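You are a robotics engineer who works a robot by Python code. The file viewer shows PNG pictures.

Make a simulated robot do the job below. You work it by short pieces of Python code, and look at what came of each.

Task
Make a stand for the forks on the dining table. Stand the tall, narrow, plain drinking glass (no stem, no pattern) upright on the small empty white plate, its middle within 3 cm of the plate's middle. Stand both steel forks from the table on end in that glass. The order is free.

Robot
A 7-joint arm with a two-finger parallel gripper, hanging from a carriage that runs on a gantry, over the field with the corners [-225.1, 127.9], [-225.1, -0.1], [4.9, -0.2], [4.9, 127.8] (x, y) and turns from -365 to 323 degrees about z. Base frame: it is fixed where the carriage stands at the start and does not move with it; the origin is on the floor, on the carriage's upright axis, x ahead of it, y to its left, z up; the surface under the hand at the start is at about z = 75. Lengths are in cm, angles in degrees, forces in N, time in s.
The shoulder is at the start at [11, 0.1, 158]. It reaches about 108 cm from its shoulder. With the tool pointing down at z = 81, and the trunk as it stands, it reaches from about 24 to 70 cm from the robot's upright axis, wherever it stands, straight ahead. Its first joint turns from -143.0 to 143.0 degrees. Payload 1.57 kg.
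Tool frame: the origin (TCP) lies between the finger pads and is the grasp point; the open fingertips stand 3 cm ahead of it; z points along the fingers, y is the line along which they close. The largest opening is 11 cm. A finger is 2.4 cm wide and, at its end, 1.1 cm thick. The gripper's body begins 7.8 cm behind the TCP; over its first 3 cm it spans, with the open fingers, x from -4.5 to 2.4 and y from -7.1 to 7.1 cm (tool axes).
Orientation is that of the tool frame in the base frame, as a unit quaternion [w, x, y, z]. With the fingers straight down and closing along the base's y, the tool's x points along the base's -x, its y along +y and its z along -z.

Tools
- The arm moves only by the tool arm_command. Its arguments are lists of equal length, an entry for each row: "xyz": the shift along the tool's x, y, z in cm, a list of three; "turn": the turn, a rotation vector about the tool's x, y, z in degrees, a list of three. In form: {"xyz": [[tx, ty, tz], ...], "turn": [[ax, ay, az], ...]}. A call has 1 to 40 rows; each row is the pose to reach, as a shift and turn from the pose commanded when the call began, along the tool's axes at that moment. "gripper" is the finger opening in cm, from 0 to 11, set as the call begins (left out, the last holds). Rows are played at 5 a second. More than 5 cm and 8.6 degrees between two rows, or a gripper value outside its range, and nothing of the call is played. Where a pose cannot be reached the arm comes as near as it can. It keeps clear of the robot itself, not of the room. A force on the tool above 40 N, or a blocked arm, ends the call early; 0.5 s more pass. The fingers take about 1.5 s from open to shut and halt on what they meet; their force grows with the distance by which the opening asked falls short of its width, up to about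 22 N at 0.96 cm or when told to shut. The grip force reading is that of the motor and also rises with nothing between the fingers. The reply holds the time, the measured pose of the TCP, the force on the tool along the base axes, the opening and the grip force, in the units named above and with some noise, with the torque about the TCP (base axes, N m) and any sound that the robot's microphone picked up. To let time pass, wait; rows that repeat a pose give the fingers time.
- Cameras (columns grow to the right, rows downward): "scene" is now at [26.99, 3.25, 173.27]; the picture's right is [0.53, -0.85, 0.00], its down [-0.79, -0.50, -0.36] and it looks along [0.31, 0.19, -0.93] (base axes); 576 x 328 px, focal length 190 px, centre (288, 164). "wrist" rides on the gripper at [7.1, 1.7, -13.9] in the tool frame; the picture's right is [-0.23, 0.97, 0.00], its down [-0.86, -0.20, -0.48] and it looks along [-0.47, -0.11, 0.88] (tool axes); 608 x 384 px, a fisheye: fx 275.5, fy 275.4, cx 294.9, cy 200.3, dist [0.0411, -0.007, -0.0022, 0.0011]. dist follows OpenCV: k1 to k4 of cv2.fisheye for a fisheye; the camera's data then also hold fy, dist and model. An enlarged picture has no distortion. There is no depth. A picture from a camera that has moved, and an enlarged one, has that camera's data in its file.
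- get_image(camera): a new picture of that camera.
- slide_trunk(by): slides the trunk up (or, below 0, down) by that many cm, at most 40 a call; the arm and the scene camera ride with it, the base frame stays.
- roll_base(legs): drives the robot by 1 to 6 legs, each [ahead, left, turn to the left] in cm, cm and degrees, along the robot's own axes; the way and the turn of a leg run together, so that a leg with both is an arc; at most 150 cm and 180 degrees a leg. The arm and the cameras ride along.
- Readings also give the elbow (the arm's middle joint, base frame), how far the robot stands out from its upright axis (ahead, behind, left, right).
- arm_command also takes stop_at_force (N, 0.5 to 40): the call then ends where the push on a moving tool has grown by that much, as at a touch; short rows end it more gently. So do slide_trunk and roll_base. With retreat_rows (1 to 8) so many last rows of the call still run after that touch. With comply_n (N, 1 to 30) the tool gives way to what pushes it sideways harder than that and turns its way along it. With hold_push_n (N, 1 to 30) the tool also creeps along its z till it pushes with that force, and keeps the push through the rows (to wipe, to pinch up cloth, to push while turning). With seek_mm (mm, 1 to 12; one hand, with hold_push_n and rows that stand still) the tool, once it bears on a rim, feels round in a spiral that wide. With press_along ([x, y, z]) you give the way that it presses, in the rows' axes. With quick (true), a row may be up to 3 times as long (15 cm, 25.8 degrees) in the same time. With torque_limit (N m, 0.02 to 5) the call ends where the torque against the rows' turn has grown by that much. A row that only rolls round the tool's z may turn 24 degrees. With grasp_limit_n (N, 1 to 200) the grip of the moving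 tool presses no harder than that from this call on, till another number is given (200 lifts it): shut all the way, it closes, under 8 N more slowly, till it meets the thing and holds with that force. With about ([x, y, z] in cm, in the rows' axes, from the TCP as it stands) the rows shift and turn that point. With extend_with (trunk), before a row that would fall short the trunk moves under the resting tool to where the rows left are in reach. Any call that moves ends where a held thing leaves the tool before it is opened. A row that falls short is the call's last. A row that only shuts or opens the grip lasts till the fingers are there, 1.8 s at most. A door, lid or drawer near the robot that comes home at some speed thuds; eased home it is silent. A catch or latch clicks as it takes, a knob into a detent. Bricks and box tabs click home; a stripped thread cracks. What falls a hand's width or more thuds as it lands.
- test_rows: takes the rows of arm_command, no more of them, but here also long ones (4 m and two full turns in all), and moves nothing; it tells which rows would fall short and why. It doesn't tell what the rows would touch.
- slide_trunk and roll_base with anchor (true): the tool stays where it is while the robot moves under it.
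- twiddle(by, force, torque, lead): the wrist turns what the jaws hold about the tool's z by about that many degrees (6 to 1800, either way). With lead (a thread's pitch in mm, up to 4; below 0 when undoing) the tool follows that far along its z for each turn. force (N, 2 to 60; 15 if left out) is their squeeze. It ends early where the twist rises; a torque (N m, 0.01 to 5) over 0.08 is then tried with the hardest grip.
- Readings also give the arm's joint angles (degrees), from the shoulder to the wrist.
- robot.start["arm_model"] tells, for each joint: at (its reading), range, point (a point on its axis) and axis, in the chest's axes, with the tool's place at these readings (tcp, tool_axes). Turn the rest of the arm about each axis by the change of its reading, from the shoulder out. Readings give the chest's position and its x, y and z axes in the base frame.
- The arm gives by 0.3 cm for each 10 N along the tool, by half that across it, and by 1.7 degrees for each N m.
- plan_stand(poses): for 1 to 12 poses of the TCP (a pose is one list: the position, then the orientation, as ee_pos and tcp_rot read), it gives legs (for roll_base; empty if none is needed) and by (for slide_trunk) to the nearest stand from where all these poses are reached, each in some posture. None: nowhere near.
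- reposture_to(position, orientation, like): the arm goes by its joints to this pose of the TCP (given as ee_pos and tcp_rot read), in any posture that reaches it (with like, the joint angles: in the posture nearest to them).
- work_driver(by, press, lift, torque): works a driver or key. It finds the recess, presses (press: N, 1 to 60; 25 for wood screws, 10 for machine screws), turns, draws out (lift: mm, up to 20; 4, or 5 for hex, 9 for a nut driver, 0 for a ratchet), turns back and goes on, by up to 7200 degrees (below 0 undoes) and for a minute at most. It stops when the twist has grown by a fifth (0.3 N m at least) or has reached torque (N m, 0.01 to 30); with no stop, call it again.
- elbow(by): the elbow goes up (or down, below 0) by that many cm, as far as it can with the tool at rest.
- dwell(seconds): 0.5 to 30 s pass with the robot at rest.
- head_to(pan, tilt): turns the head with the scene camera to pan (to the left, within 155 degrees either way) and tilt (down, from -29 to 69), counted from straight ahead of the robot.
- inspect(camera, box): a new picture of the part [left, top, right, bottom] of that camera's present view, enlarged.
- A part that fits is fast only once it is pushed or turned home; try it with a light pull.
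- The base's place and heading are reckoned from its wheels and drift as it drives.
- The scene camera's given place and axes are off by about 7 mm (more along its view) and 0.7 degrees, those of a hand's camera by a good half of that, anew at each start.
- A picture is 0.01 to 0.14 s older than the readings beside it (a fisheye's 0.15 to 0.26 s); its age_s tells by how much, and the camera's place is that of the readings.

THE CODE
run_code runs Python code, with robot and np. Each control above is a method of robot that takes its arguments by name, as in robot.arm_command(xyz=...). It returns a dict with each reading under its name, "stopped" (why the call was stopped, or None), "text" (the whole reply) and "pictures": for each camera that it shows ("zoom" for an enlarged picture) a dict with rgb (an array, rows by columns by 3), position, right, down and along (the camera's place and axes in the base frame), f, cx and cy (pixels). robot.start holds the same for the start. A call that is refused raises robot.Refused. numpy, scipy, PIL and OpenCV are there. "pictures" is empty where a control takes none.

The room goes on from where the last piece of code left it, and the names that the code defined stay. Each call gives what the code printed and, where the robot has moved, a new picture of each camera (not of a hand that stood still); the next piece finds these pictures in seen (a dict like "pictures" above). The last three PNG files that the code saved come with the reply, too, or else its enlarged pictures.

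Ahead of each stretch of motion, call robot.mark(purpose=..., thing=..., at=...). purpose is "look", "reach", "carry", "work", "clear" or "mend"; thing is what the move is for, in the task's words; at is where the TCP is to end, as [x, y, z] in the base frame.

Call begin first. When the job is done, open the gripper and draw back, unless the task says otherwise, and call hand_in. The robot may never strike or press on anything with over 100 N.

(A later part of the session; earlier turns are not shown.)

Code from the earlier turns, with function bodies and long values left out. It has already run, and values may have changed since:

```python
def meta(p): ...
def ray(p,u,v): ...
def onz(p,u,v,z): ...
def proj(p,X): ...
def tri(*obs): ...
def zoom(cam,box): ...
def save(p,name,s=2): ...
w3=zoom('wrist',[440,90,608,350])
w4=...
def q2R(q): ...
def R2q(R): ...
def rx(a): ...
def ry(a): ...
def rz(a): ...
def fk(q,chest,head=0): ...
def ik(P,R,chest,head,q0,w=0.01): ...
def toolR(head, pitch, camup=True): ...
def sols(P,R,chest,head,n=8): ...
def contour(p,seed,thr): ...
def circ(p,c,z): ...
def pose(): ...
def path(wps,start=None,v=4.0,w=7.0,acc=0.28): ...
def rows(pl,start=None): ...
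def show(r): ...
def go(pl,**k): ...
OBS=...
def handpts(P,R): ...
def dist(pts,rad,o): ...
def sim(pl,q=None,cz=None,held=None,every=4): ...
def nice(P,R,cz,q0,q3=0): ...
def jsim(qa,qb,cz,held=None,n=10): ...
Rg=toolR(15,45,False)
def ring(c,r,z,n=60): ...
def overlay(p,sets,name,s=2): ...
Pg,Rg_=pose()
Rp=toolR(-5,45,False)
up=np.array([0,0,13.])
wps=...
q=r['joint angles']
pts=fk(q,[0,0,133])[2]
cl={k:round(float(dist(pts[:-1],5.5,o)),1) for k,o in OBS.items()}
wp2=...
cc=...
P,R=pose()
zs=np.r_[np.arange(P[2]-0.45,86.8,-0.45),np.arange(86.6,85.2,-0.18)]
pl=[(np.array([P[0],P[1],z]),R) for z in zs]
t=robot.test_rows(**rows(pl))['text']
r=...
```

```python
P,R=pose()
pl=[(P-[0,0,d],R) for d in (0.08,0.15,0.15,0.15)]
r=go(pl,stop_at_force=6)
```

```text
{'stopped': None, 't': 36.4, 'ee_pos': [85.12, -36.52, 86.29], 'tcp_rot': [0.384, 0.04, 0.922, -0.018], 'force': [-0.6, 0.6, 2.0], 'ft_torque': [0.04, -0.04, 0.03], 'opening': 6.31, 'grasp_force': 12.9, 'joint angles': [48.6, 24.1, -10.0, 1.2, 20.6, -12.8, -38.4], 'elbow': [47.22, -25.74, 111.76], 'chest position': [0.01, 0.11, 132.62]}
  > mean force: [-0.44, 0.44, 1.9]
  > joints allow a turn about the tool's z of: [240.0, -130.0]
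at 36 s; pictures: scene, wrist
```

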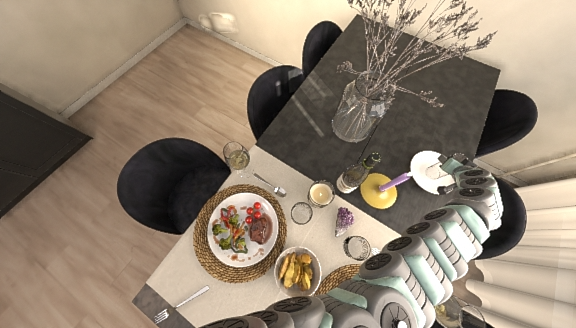

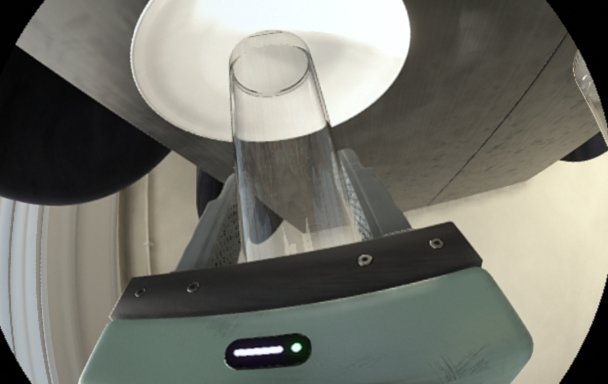

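```python
Pplace,Rplace=pose()
GL=np.array([84.87,-36.5]);OBS['glass']=(GL[0],GL[1],3.3,90.7)
RB=toolR(90,90,False)
for upz in (20,25):
    s0=(Pplace+[0,0,upz],Rplace)
    wpsB=[([70,-36.5,Pplace[2]+upz-3],toolR(10,55,False)),([50,-32,99],toolR(62,80,False)),([41.3,-28.8,88],RB)]
    pl=path(wpsB,start=s0)
    pl2=pl+path([([41.3,-29,78],RB)],start=pl[-1])
    q=sim(pl2,cz=132.6+upz)
    print(upz,len(pl),robot.test_rows(**rows(pl2,s0))['text'])
```

```text
0 [ 84.43 -36.52 106.16] [ 52.  24. -12.   1.  18. -13. -38.] 0.01 4
4 [ 72.36 -36.51 103.77] [ 89.  22. -30.  -0.   6. -17. -47.] 0.01 9
8 [ 60.95 -35.39 101.75] [103.  25. -36.  -4.  10. -19. -69.] 0.09 7
12 [ 52.1  -32.65  99.8 ] [  87.   37.  -36.  -15.   50.  -15. -110.] 0.4 5
13 [ 49.95 -31.99  98.98] [  86.   37.  -36.  -15.   47.  -15. -114.] 0.85 4
14 [ 47.83 -31.32  97.5 ] [  84.   37.  -36.  -17.   48.  -13. -122.] 1.33 9
15 [ 45.79 -30.6   95.15] [  84.   36.  -36.  -17.   42.  -12. -124.] 1.9 7
16 [ 43.88 -29.87  92.33] [  86.   34.  -36.  -17.   31.  -11. -123.] 2.24 10
17 [ 42.48 -29.3   90.03] [  87.   32.  -36.  -17.   21.   -9. -120.] 2.33 10
18 [ 41.63 -28.94  88.57] [  88.   31.  -36.  -17.   13.   -9. -117.] 2.32 8
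19 [ 41.3 -28.8  88. ] [  89.   31.  -36.  -17.    9.   -9. -116.] 2.31 4
20 [ 41.3  -28.81  87.4 ] [  89.   31.  -36.  -17.    7.   -8. -114.] 2.0 2
21 [ 41.3  -28.85  85.74] [  91.   30.  -36.  -17.   -1.   -8. -108.] 1.12 7
24 [ 41.3  -28.99  78.6 ] [ 86.  25. -26. -16. -34.  -7. -92.] 0.01 6
25 [ 41.3 -29.   78. ] [ 85.  25. -25. -15. -35.  -7. -92.] 0.0 2
{'candle': 8.4, 'bottle': 17.2, 'vase': 24.2, 'twigs': 16.0, 'twigL': 42.3, 'twigR': 11.4, 'wine2': 4.8, 'wine1': 54.3, 'pg2': 2.5, 'pg1': 24.3, 'jar': 21.0, 'table': 1.0, 'twigN': 30.6, 'glass': 13.8}
20 20 every row is in reach
0 [ 84.43 -36.52 111.18] [ 52.  24. -12.   1.  18. -13. -38.] 0.01 4
4 [ 72.34 -36.51 108.91] [ 89.  22. -30.  -0.   6. -17. -47.] 0.01 9
8 [ 60.95 -35.39 105.21] [104.  23. -35.  -2.   3. -20. -69.] 0.0 5
12 [ 52.1  -32.65 100.49] [ 96.  31. -36. -11.  23. -15. -95.] 0.03 7
16 [ 43.88 -29.87  92.  ] [  88.   31.  -35.  -17.   15.   -8. -113.] 0.01 8
20 [ 41.3  -28.81  87.4 ] [ 90.  28. -33. -17. -18.  -7. -97.] 0.0 3
24 [ 41.3  -28.99  78.6 ] [ 79.  22. -19. -13. -40.  -8. -97.] 0.01 5
25 [ 41.3 -29.   78. ] [ 79.  21. -18. -12. -40.  -8. -98.] 0.0 2
{'candle': 9.3, 'bottle': 17.2, 'vase': 25.0, 'twigs': 16.0, 'twigL': 42.6, 'twigR': 11.6, 'wine2': 4.8, 'wine1': 54.3, 'pg2': 2.5, 'pg1': 24.3, 'jar': 21.0, 'table': 1.0, 'twigN': 30.7, 'glass': 18.8}
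25 20 every row is in reach
at 36 s; pictures: scene, wrist
```

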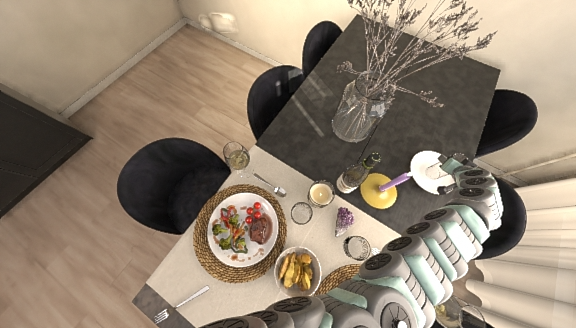

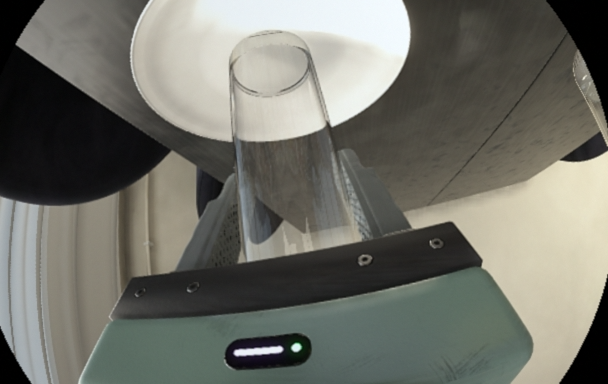

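```python
robot.mark(purpose='clear',thing='tall narrow plain drinking glass',at=(Pplace+[0,0,22]).tolist())
r=show(robot.arm_command(xyz=[[0,0,0]],turn=[[0,0,0]],gripper=9.0))
assert r['opening']>8.5
r=show(robot.slide_trunk(by=22))
c=proj(robot.get_image(camera='scene')['pictures']['scene'],[[84.6,-36.4,82]])[0]
zp3=zoom('scene',[c[0]-48,c[1]-30,min(576,c[0]+48),c[1]+30]);save(zp3,'b.png')
pl=path([([70,-36.5,105],toolR(10,55,False)),([50,-32,99],toolR(62,80,False)),([41.3,-28.8,87],RB)])
t=robot.test_rows(**rows(pl))['text'];print(t)
if 'every row' in t and not r['stopped']:
    robot.mark(purpose='reach',thing='steel fork',at=[41.3,-29,78.1])
    r=go(pl,gripper=4.5)
    wB1=zoom('wrist',[170,0,400,230]);save(wB1,'a.png');print(meta(wB1))
```

```text
{'stopped': None, 't': 38.6, 'ee_pos': [84.97, -36.52, 86.11], 'tcp_rot': [0.384, 0.04, 0.922, -0.018], 'force': [0.8, 0.5, 0.2], 'ft_torque': [-0.02, 0.04, 0.04], 'opening': 8.97, 'grasp_force': 0.1, 'joint angles': [49.3, 23.9, -10.5, 1.4, 19.7, -12.9, -37.9], 'elbow': [46.65, -25.98, 111.47], 'chest position': [-0.01, 0.11, 132.62]}
  > mean force: [-0.01, 0.01, 0.21]
  > joints allow a turn about the tool's z of: [240.0, -130.0]
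{'stopped': None, 't': 41.5, 'ee_pos': [85.03, -36.57, 108.06], 'tcp_rot': [0.384, 0.04, 0.922, -0.017], 'force': [-0.5, 0.2, 0.1], 'ft_torque': [-0.02, 0.01, 0.02], 'opening': 8.97, 'grasp_force': 0.0, 'joint angles': [48.9, 24.1, -10.2, 1.0, 20.8, -12.6, -38.7], 'elbow': [47.15, -25.89, 133.38], 'chest position': [0.01, 0.12, 154.61]}
every row is in reach
{'stopped': None, 't': 46.2, 'ee_pos': [41.22, -28.68, 87.44], 'tcp_rot': [-0.001, -0.707, 0.707, 0.004], 'force': [0.0, -1.1, 0.3], 'ft_torque': [0.01, 0.01, 0.01], 'opening': 4.37, 'grasp_force': 0.0, 'joint angles': [13.6, 1.4, 28.0, 21.5, 55.8, -30.8, -106.9], 'elbow': [21.26, -22.51, 118.75], 'chest position': [0.0, 0.08, 154.63]}
  > joints allow a turn about the tool's z of: [330.0, -60.0]
{'position': array([ 39.67, -35.86, 101.23]), 'right': array([-0.97,  0.23,  0.01]), 'down': array([0.2 , 0.85, 0.48]), 'along': array([ 0.1 ,  0.47, -0.88]), 'f': 570.2, 'cx': 333.8, 'cy': 538.8, 'age_s': 0.194}
at 46 s; pictures: scene, wrist, b.png, a.png
```

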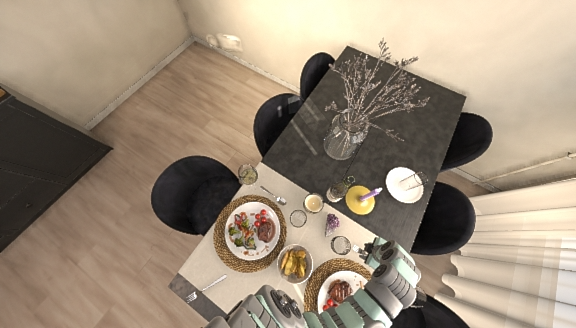

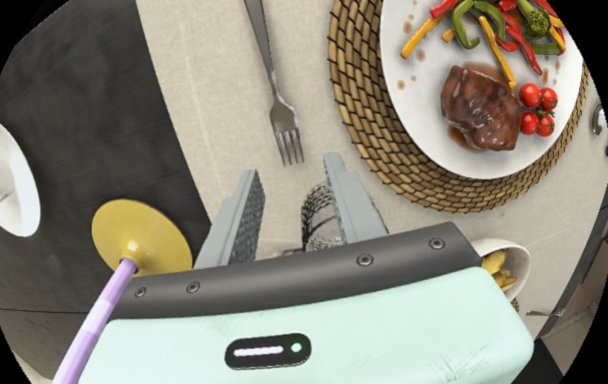

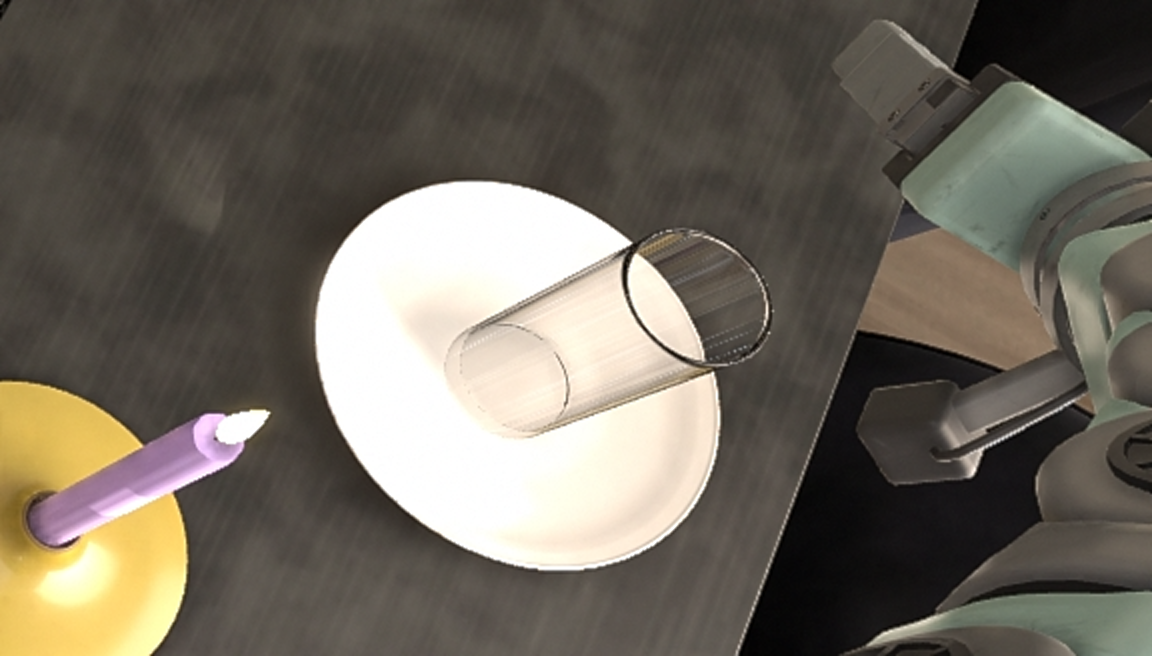

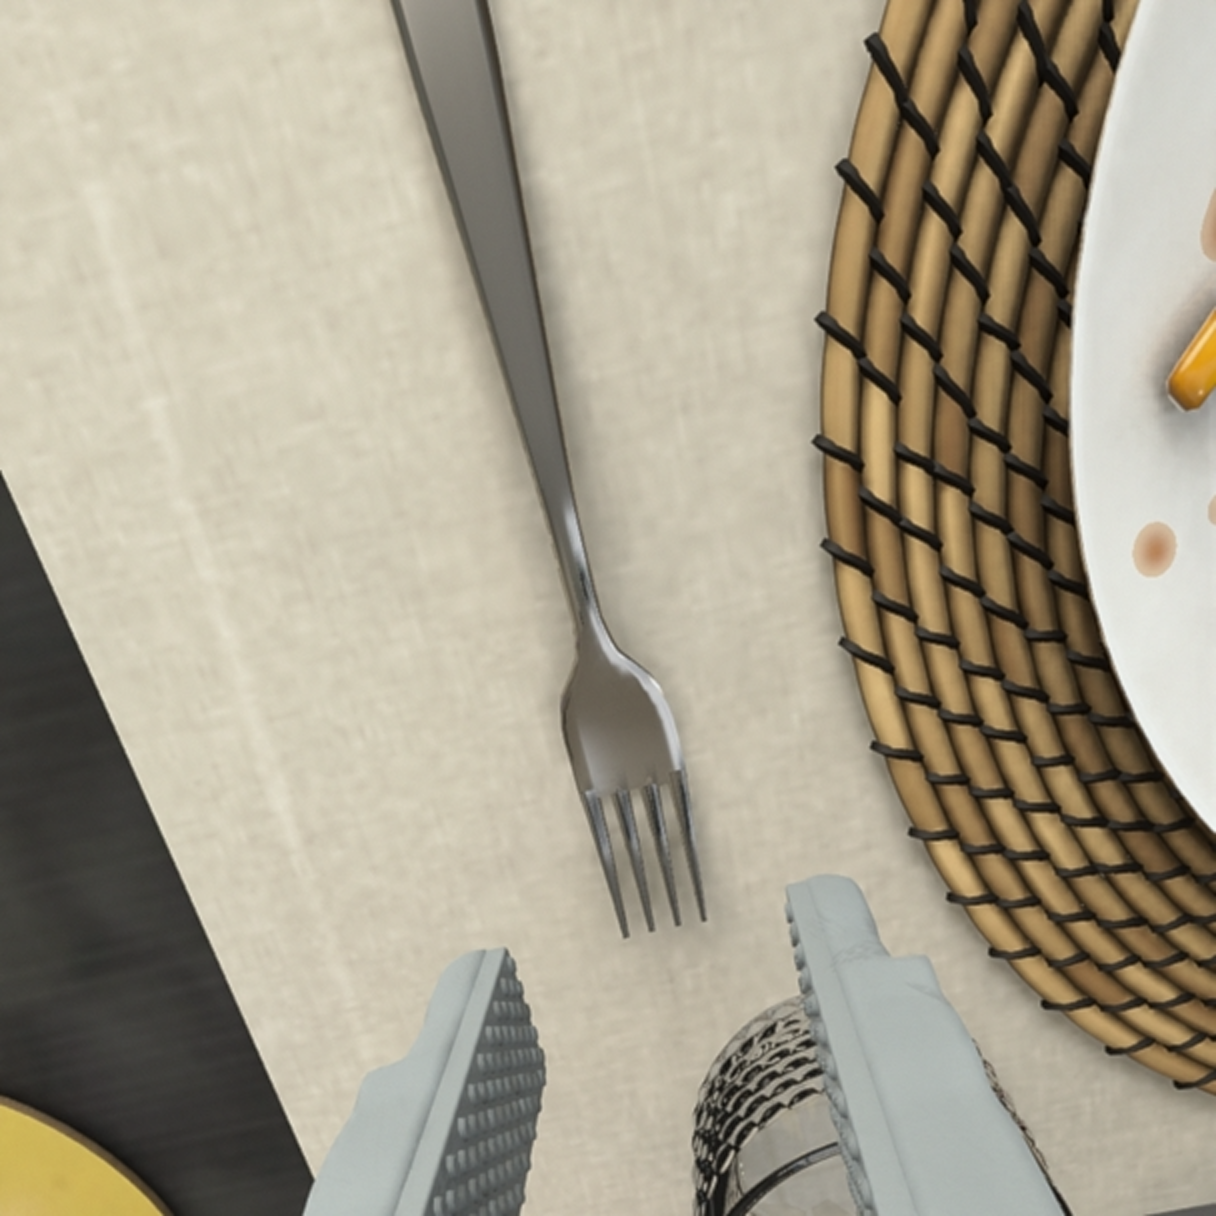

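```python
wB2=zoom('wrist',[0,0,608,384]);save(wB2,'a.png');print(meta(wB2))
wB3=zoom('wrist',[170,0,400,20]);save(wB3,'b.png');print(meta(wB3))
for nm,uv,z in [('tip0',(626,938),76.1),('tip3',(704,921),76.1),('root0',(583,792),75.4),('root3',(685,770),75.4),('wide0',(562,712),75.5),('wide3',(670,700),75.5),('neck',(580,585),76.3),('h0',(391,0),75.7),('h1',(492,0),75.7)]:
    print(nm,onz(wB1,uv[0]/2,uv[1]/2,z))
print(tri((wB1,665/2,929/2),(w3,637/2,280/2)))
print('slot',tri((wB1,608/2,790/2),(w4,951/2,38/2)),'neck',tri((wB1,580/2,585/2),(w4,745/2,25/2)))
P,R=pose()
for uv in [(503,949),(790,885),(545,1060)]:
    o,d=ray(wB1,uv[0]/2,uv[1]/2);o=R.T@(o-P);d=R.T@d
    print('tip',uv,o,o+d*(3-o[2])/d[2])
c=proj(robot.get_image(camera='scene')['pictures']['scene'],[[41,-29,80]])[0]
zB2=zoom('scene',[c[0]-40,c[1]-25,c[0]+40,c[1]+25]);save(zB2,'c.png')
```

```text
{'position': array([ 39.67, -35.86, 101.23]), 'right': array([-0.97,  0.23,  0.01]), 'down': array([0.2 , 0.85, 0.48]), 'along': array([ 0.1 ,  0.47, -0.88]), 'f': 141.8, 'cx': 303.8, 'cy': 303.8, 'age_s': 0.194}
{'position': array([ 39.67, -35.86, 101.23]), 'right': array([-0.97,  0.23,  0.01]), 'down': array([0.2 , 0.85, 0.48]), 'along': array([ 0.1 ,  0.47, -0.88]), 'f': 570.2, 'cx': 333.8, 'cy': 786.0, 'age_s': 0.194}
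tip0 [ 42.72 -26.33  76.1 ]
tip3 [ 40.85 -26.32  76.1 ]
root0 [ 42.89 -29.72  75.4 ]
root3 [ 40.53 -29.67  75.4 ]
wide0 [ 42.87 -31.54  75.5 ]
wide3 [ 40.51 -31.24  75.5 ]
neck [ 41.74 -33.98  76.3 ]
h0 [ 42.49 -43.41  75.7 ]
h1 [ 40.84 -43.03  75.7 ]
(array([ 41.85, -26.27,  75.71]), [0.09, 0.09])
slot (array([ 42.39, -29.64,  75.05]), [0.1, 0.1]) neck (array([ 41.74, -33.88,  76.24]), [0.09, 0.09])
tip (503, 949) [  7.12   1.65 -13.81] [ 1.08 -2.45  3.  ]
tip (790, 885) [  7.12   1.65 -13.81] [1.09 2.15 3.  ]
tip (545, 1060) [  7.12   1.65 -13.81] [-0.97 -2.36  3.  ]
at 46 s; pictures: a.png, b.png, c.png
```

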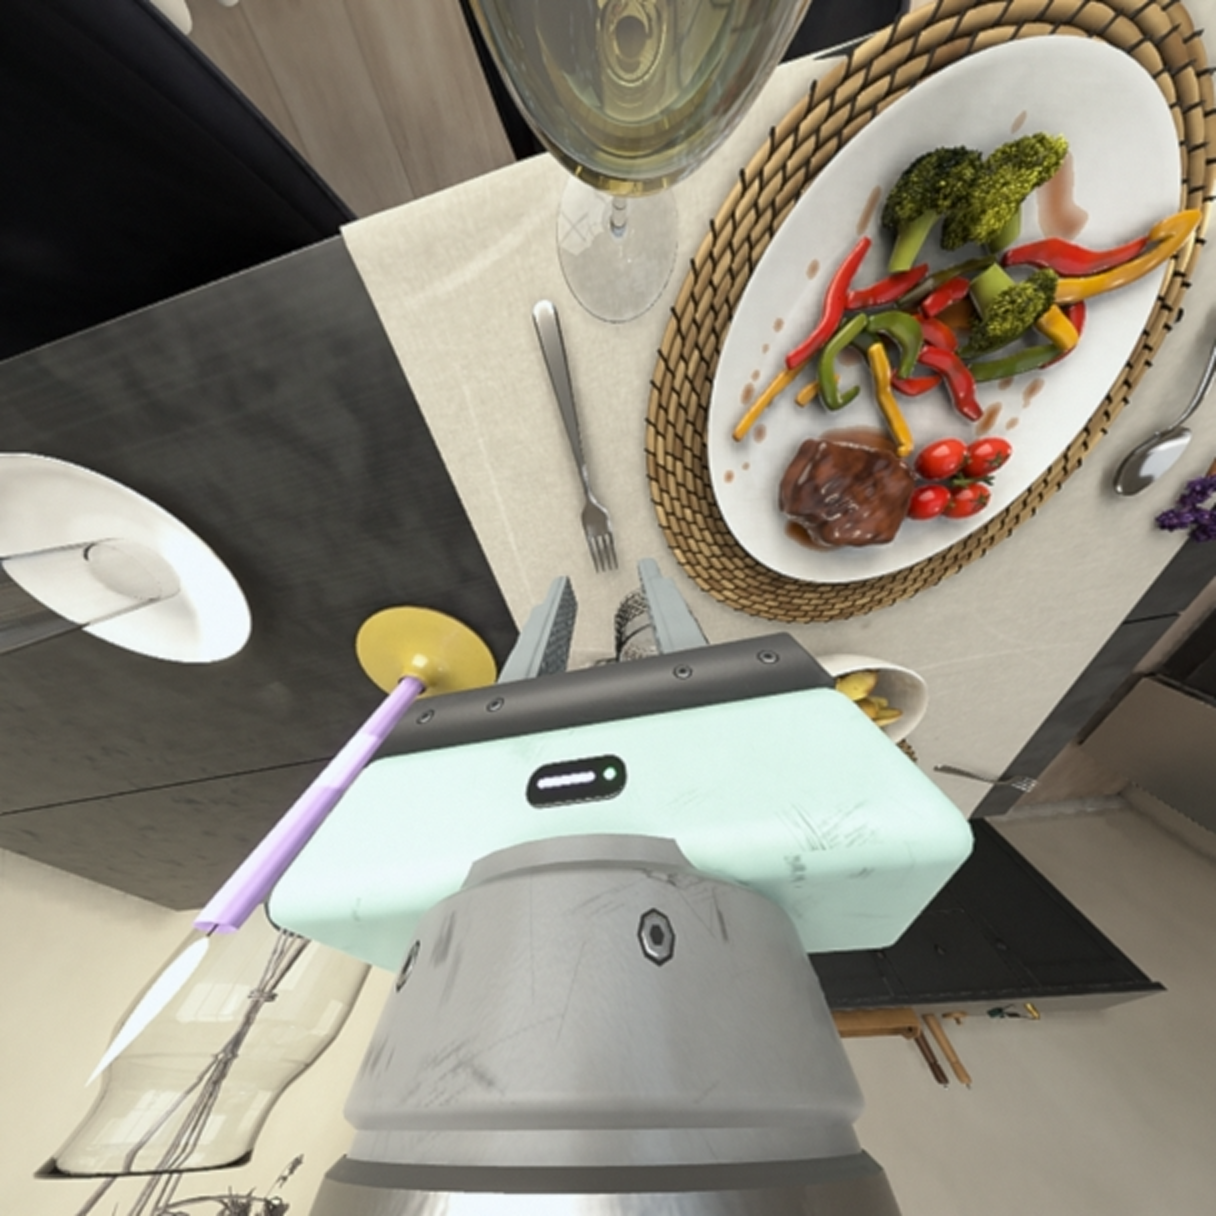

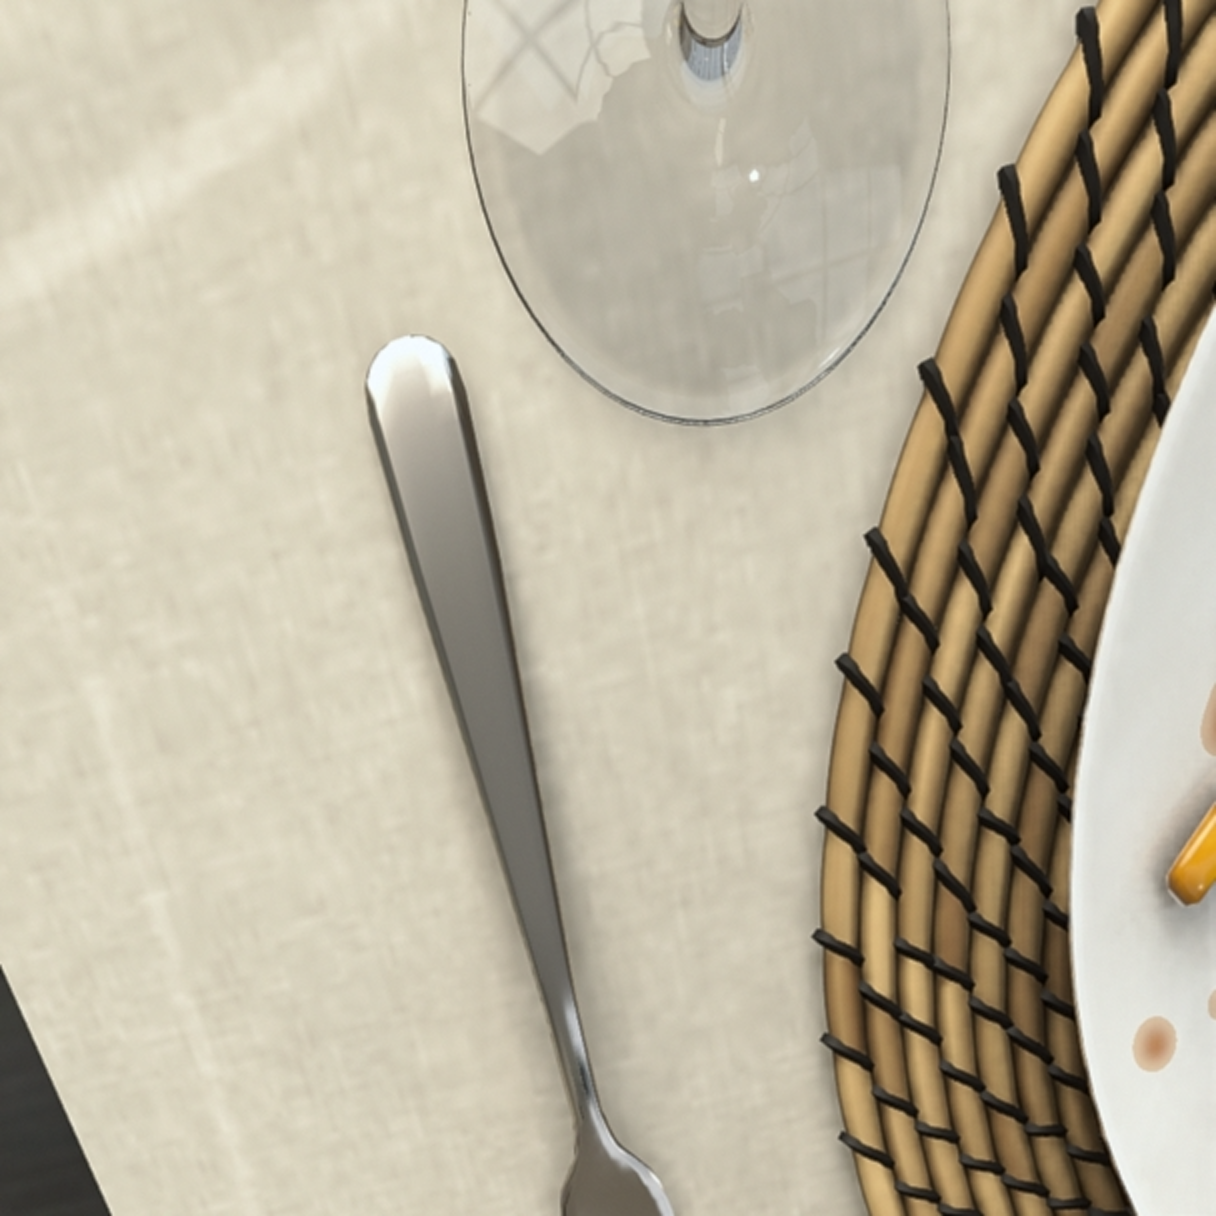

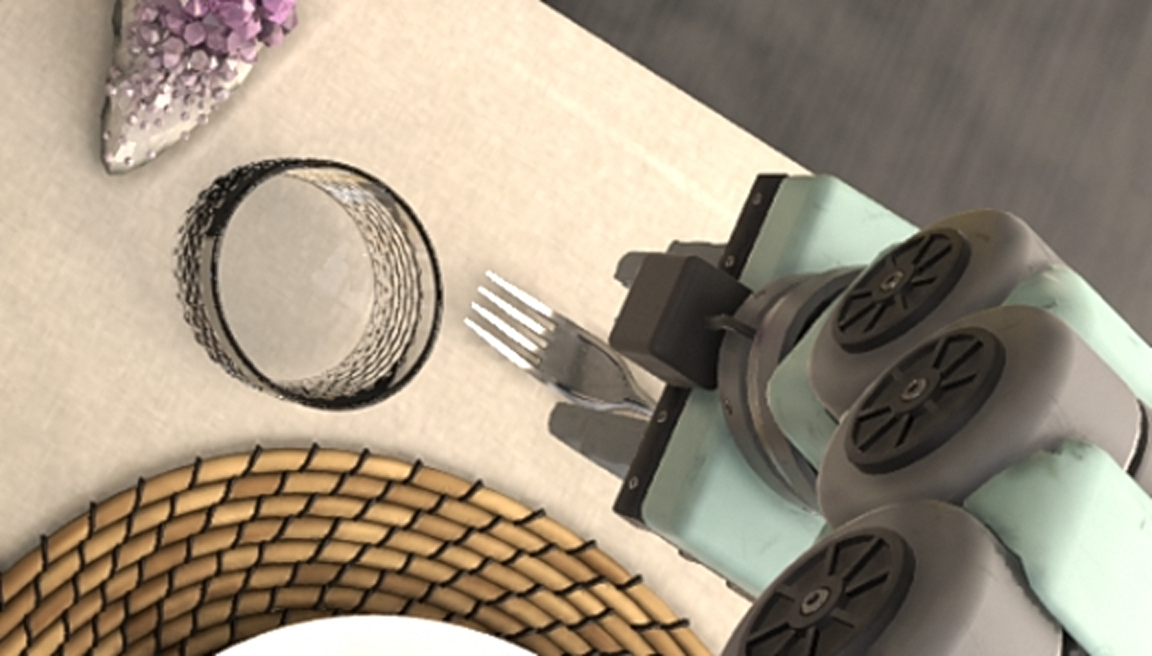

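```python
print('handle end',onz(wB3,410/2,335/2,75.4))
robot.mark(purpose='reach',thing='steel fork',at=[41.65,-29.7,78.1])
r=go(path([([41.65,-29.7,79.1],RB)],v=3),gripper=4.0)
P,R=pose()
pl=[(np.array([P[0],P[1],z]),R) for z in np.arange(P[2]-0.2,77.3,-0.2)]
r=go(pl,stop_at_force=3)
wB4=zoom('wrist',[190,60,390,260]);save(wB4,'a.png');print(meta(wB4))
wB5=zoom('wrist',[0,0,608,384])
```

```text
handle end [ 41.57 -45.27  75.4 ]
{'stopped': None, 't': 48.1, 'ee_pos': [41.64, -29.89, 79.09], 'tcp_rot': [0.0, 0.707, -0.707, -0.001], 'force': [-0.3, -0.7, 0.3], 'ft_torque': [-0.02, 0.01, -0.01], 'opening': 3.99, 'grasp_force': 0.1, 'joint angles': [3.9, 2.8, 23.9, 14.6, 48.7, -25.7, -117.5], 'elbow': [24.01, -20.5, 115.18], 'chest position': [-0.01, 0.08, 154.63]}
  > joints allow a turn about the tool's z of: [310.0, -50.0]
{'stopped': "stopped in row 7: the force on the tool changed by as much as was asked; the commanded pose now lies on the row's line, as far along as the tool got", 't': 50.0, 'ee_pos': [41.77, -29.89, 78.12], 'tcp_rot': [0.0, 0.707, -0.707, 0.001], 'force': [0.3, -0.6, 1.4], 'ft_torque': [-0.01, -0.03, 0.0], 'opening': 4.0, 'grasp_force': 0.0, 'joint angles': [3.1, 3.2, 23.3, 13.7, 47.9, -25.0, -118.9], 'elbow': [24.48, -20.66, 114.47], 'chest position': [0.0, 0.08, 154.62]}
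  > joints allow a turn about the tool's z of: [300.0, -50.0]
  > stopped in row 7: the force on the tool changed by as much as was asked; the commanded pose now lies on the row's line, as far along as the tool got
{'position': array([ 40.1 , -36.99,  91.97]), 'right': array([-0.97,  0.23, -0.  ]), 'down': array([0.2 , 0.86, 0.48]), 'along': array([ 0.11,  0.47, -0.88]), 'f': 738.9, 'cx': 320.1, 'cy': 433.1, 'age_s': 0.211}
at 50 s; pictures: scene, wrist, a.png
```

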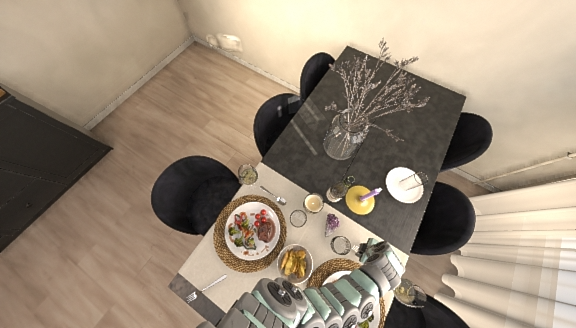

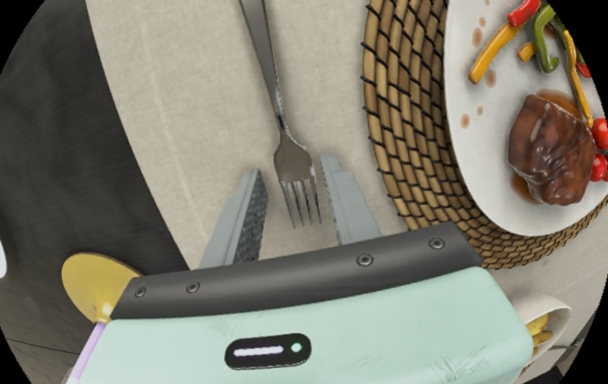

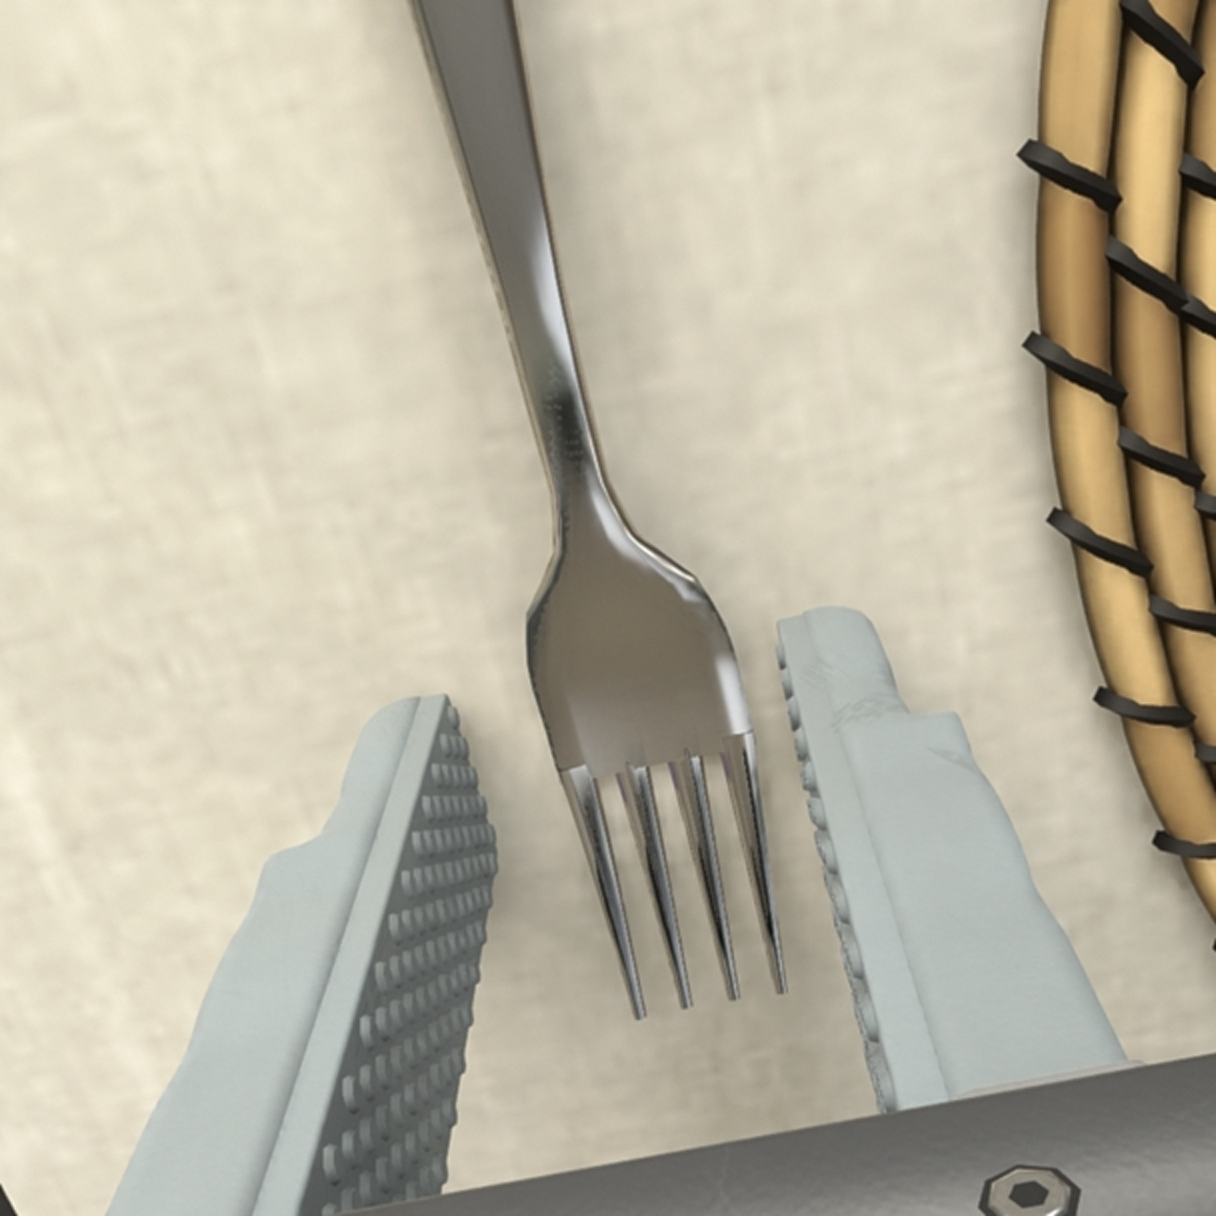

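```python
r=show(robot.arm_command(xyz=[[0,0.1,-0.03]],turn=[[0,0,0]],gripper=0,grasp_limit_n=200))
wB6=zoom('wrist',[190,60,390,260]);save(wB6,'a.png',1)
if 1.9<r['opening']<2.8:
    P,R=pose()
    robot.mark(purpose='carry',thing='steel fork',at=[82.5,-36.4,93])
    r=go(path([(P+[0.8,0.3,7],RB)],v=2.5,acc=0.2))
    wB7=zoom('wrist',[170,0,400,20]);save(wB7,'b.png',1)
    wB8=zoom('wrist',[0,0,608,384]);save(wB8,'c.png')
```

```text
{'stopped': None, 't': 51.0, 'ee_pos': [41.45, -29.91, 78.13], 'tcp_rot': [0.0, 0.707, -0.707, 0.001], 'force': [-0.2, -0.2, 0.7], 'ft_torque': [0.04, 0.0, 0.0], 'opening': 2.43, 'grasp_force': 21.9, 'joint angles': [3.3, 3.0, 23.4, 13.8, 48.1, -25.1, -118.7], 'elbow': [24.38, -20.4, 114.61], 'chest position': [-0.01, 0.08, 154.63]}
  > joints allow a turn about the tool's z of: [300.0, -50.0]
{'stopped': 'stopped in row 4: the held thing left the tool; the commanded pose is now the measured one', 't': 52.2, 'ee_pos': [41.86, -29.81, 80.85], 'tcp_rot': [0.001, 0.707, -0.707, 0.0], 'force': [-0.4, -0.3, 0.0], 'ft_torque': [-0.02, -0.05, -0.01], 'opening': 0.0, 'grasp_force': 16.7, 'joint angles': [5.7, 2.4, 24.7, 16.2, 49.7, -26.8, -115.0], 'elbow': [23.1, -21.22, 115.94], 'chest position': [0.0, 0.08, 154.62]}
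  > joints allow a turn about the tool's z of: [320.0, -50.0]
  > stopped in row 4: the held thing left the tool; the commanded pose is now the measured one
at 52 s; pictures: scene, wrist, a.png, b.png, c.png
```

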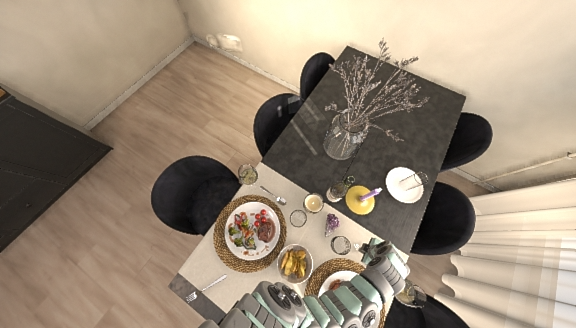

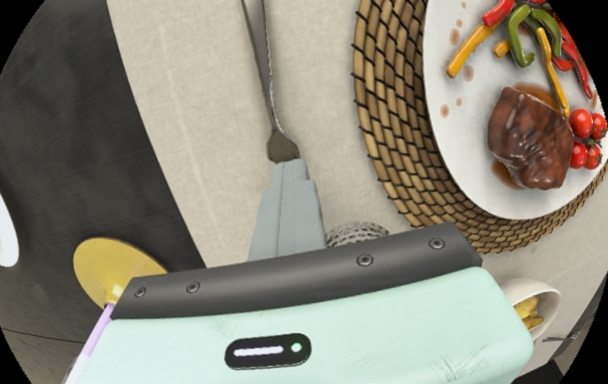

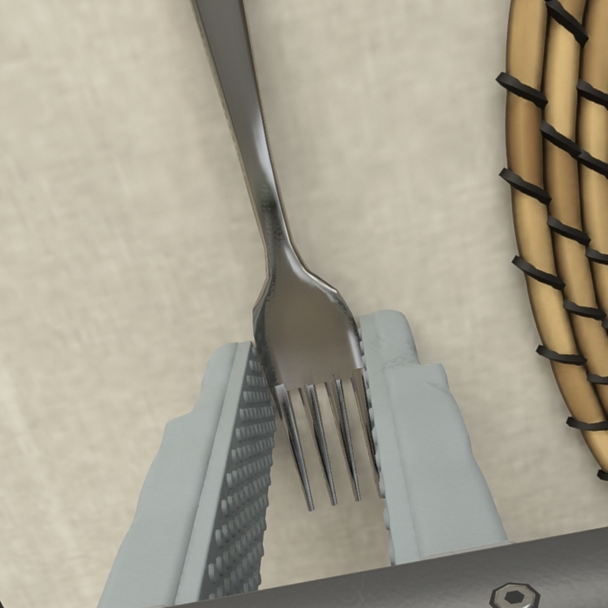

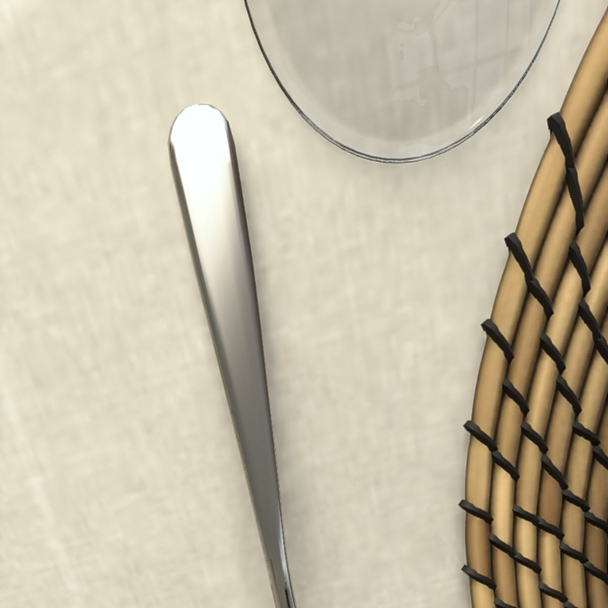

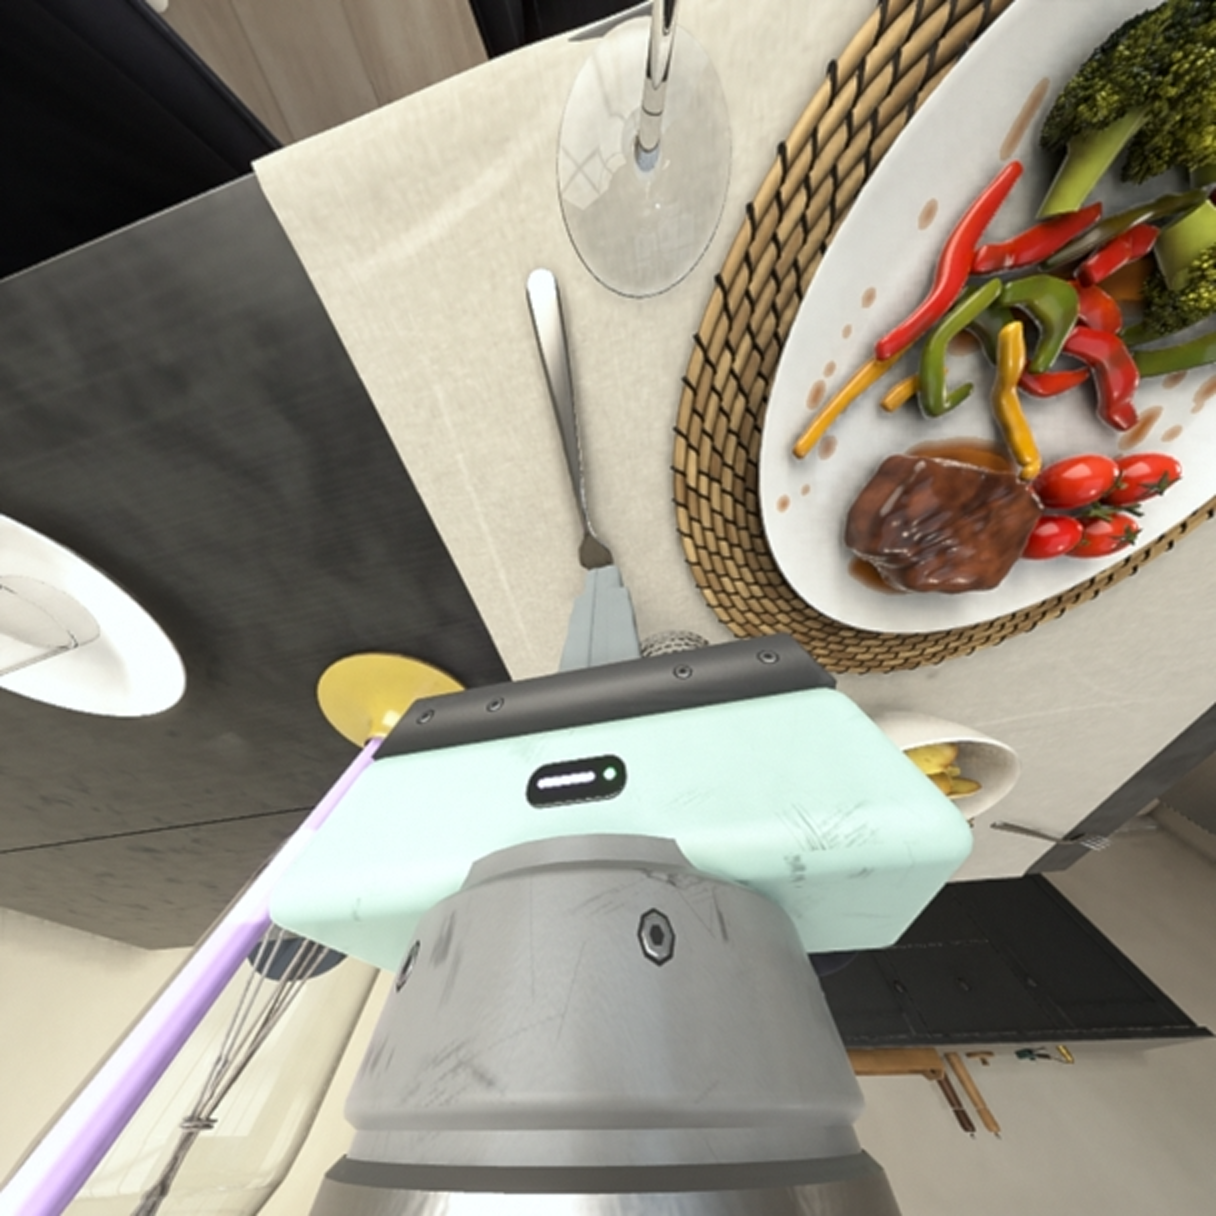

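```python
wB9=zoom('wrist',[190,20,390,220]);save(wB9,'a.png')
print('end',onz(wB7,198,104,75.4),'neck',onz(wB8,585/2,518/2,76.2))
c=proj(robot.get_image(camera='scene')['pictures']['scene'],[[41,-29,78]])[0]
zB3=zoom('scene',[c[0]-30,c[1]-18,c[0]+30,c[1]+18]);save(zB3,'b.png')
print('heights before',tri((wB1,665/2,929/2),(wB4,711/2,1004/2)),tri((wB1,583/2,792/2),(wB4,560/2,771/2)),tri((wB1,580/2,585/2),(wB4,566/2,430/2)))
print('pg2',tri((zB2,326/2,284/2),(w3,694/2,185/2)))
```

```text
end [ 41.5  -44.96  75.4 ] neck [ 42.35 -33.68  76.2 ]
heights before (array([ 41.73, -26.25,  75.87]), [0.07, 0.07]) (array([ 42.87, -29.68,  75.28]), [0.04, 0.04]) (array([ 41.62, -34.02,  76.95]), [0.07, 0.07])
pg2 (array([ 37.71, -19.63,  81.88]), [0.27, 0.27])
at 52 s; pictures: a.png, b.png
```

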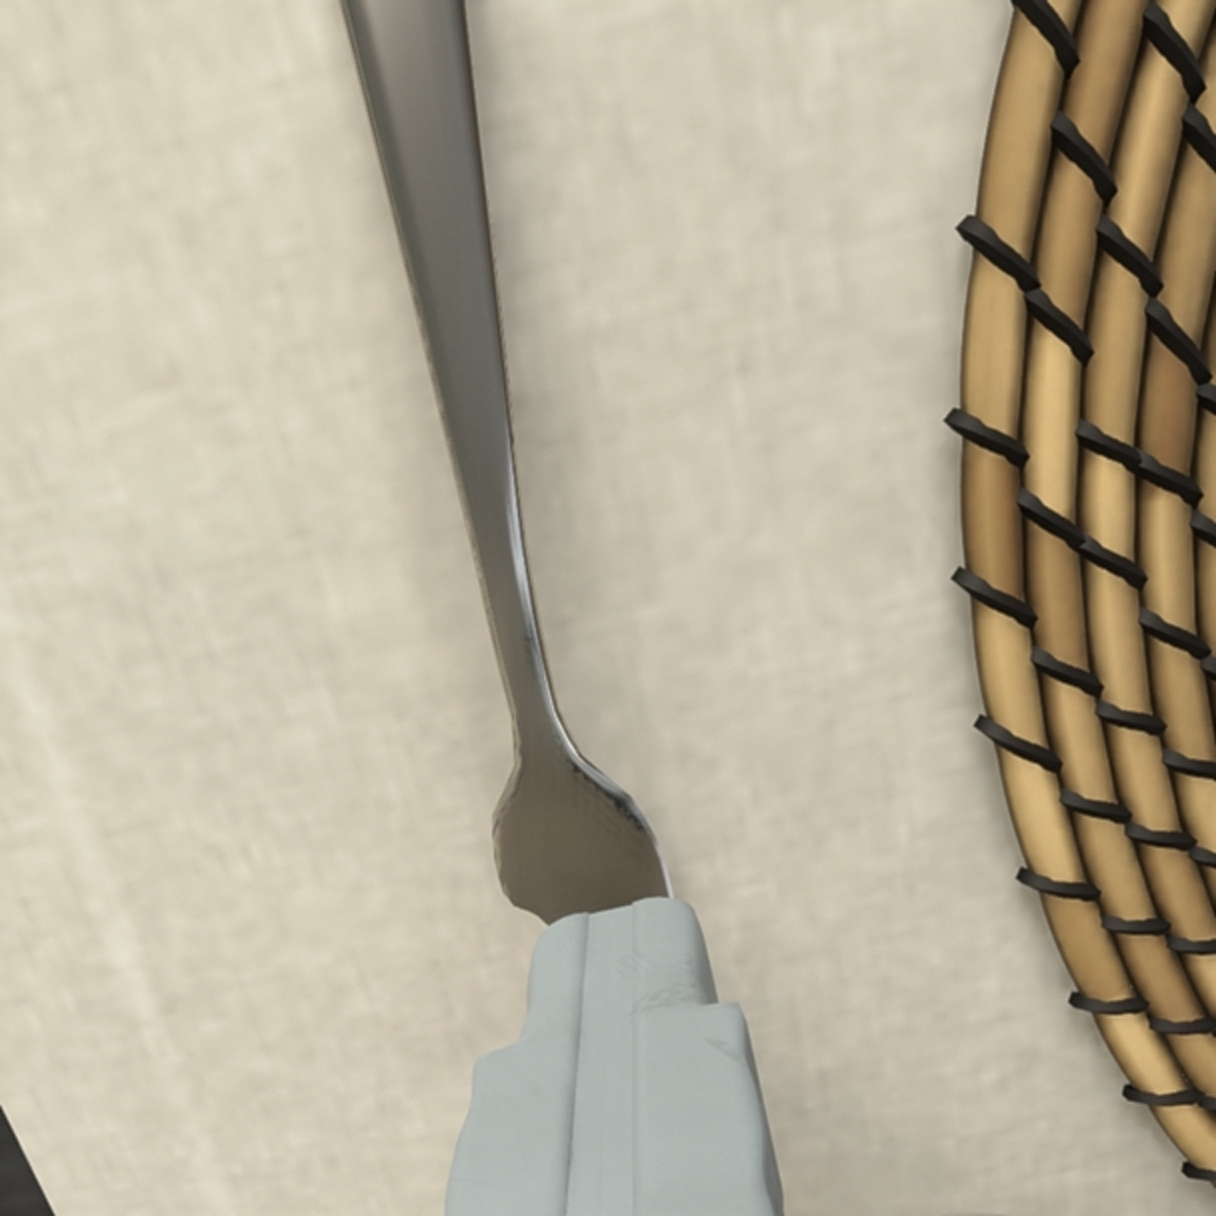

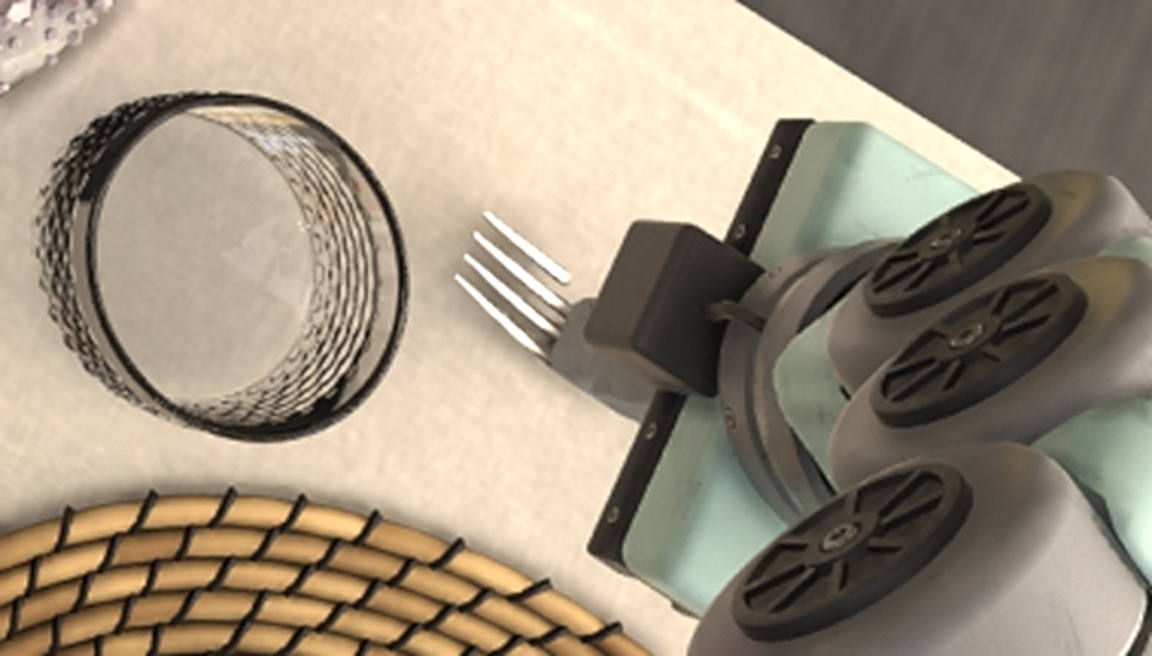

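```python
E=onz(wB7,198,104,75.4);Hd=onz(wB9,578/2,850/2,75.4);print(E,Hd)
def fork_grasp(E,Hd,alpha=25,s0=11.9,hover=0,z0=75.1):
    d=np.array([Hd[0]-E[0],Hd[1]-E[1],0]);d/=np.linalg.norm(d);hd=np.degrees(np.arctan2(d[1],d[0]))
    R=toolR(hd,90+alpha,False);c=np.array([E[0],E[1],z0+hover])+d*s0
    return c-R@[-1.1,0,3],R,hd
Ph,Rh,hd=fork_grasp(E,Hd,hover=1.8);print(Ph,hd)
OBS['pg2']=(38.2,-19.6,4.0,83)
pl=path([(Ph,Rh)],v=2,w=6)
pl2=pl+[(Ph-[0,0,2],Rh)]
sim(pl2)
t=robot.test_rows(**rows(pl2))['text'];print(t)
if 'every row' in t:
    robot.mark(purpose='mend',thing='steel fork',at=(Ph-[0,0,1.8]).tolist())
    r=go(pl,gripper=2.8)
    wB10=zoom('wrist',[190,50,390,290]);save(wB10,'a.png');print(meta(wB10))
    wB11=zoom('wrist',[170,0,400,20]);save(wB11,'b.png',1)
```

```text
[ 41.5  -44.96  75.4 ] [ 42.45 -30.94  75.4 ]
[ 42.32 -32.82  80.08] 86.12366103499056
0 [ 41.88 -29.91  80.82] [   5.    2.   25.   16.   49.  -27. -114.] 0.0 1
4 [ 42.19 -31.96  80.3 ] [ -4.   0.  24.  17.  32. -25. -94.] 0.0 6
8 [ 42.32 -32.82  78.08] [-10.   0.  22.  15.  21. -23. -87.] 0.01 7
{'candle': 14.0, 'bottle': 14.4, 'vase': 36.7, 'twigs': 35.3, 'twigL': 48.2, 'twigR': 30.4, 'wine2': 4.2, 'wine1': 45.2, 'pg2': 1.9, 'pg1': 20.8, 'jar': 17.9, 'table': 1.3, 'twigN': 37.4, 'glass': 32.4}
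every row is in reach
{'stopped': None, 't': 54.3, 'ee_pos': [42.08, -32.87, 80.01], 'tcp_rot': [-0.156, -0.668, 0.713, -0.149], 'force': [-0.4, -0.2, -0.3], 'ft_torque': [0.0, -0.04, -0.05], 'opening': 2.75, 'grasp_force': 0.1, 'joint angles': [-9.2, -0.7, 24.1, 17.3, 24.6, -24.8, -85.8], 'elbow': [23.42, -17.11, 113.86], 'chest position': [-0.01, 0.08, 154.63]}
  > joints allow a turn about the tool's z of: [300.0, -150.0]
{'position': array([ 40.56, -33.19,  95.57]), 'right': array([-0.96,  0.27, -0.1 ]), 'down': array([0.26, 0.96, 0.07]), 'along': array([ 0.12,  0.04, -0.99]), 'f': 619.3, 'cx': 317.6, 'cy': 389.8, 'age_s': 0.182}
at 54 s; pictures: scene, wrist, a.png, b.png
```

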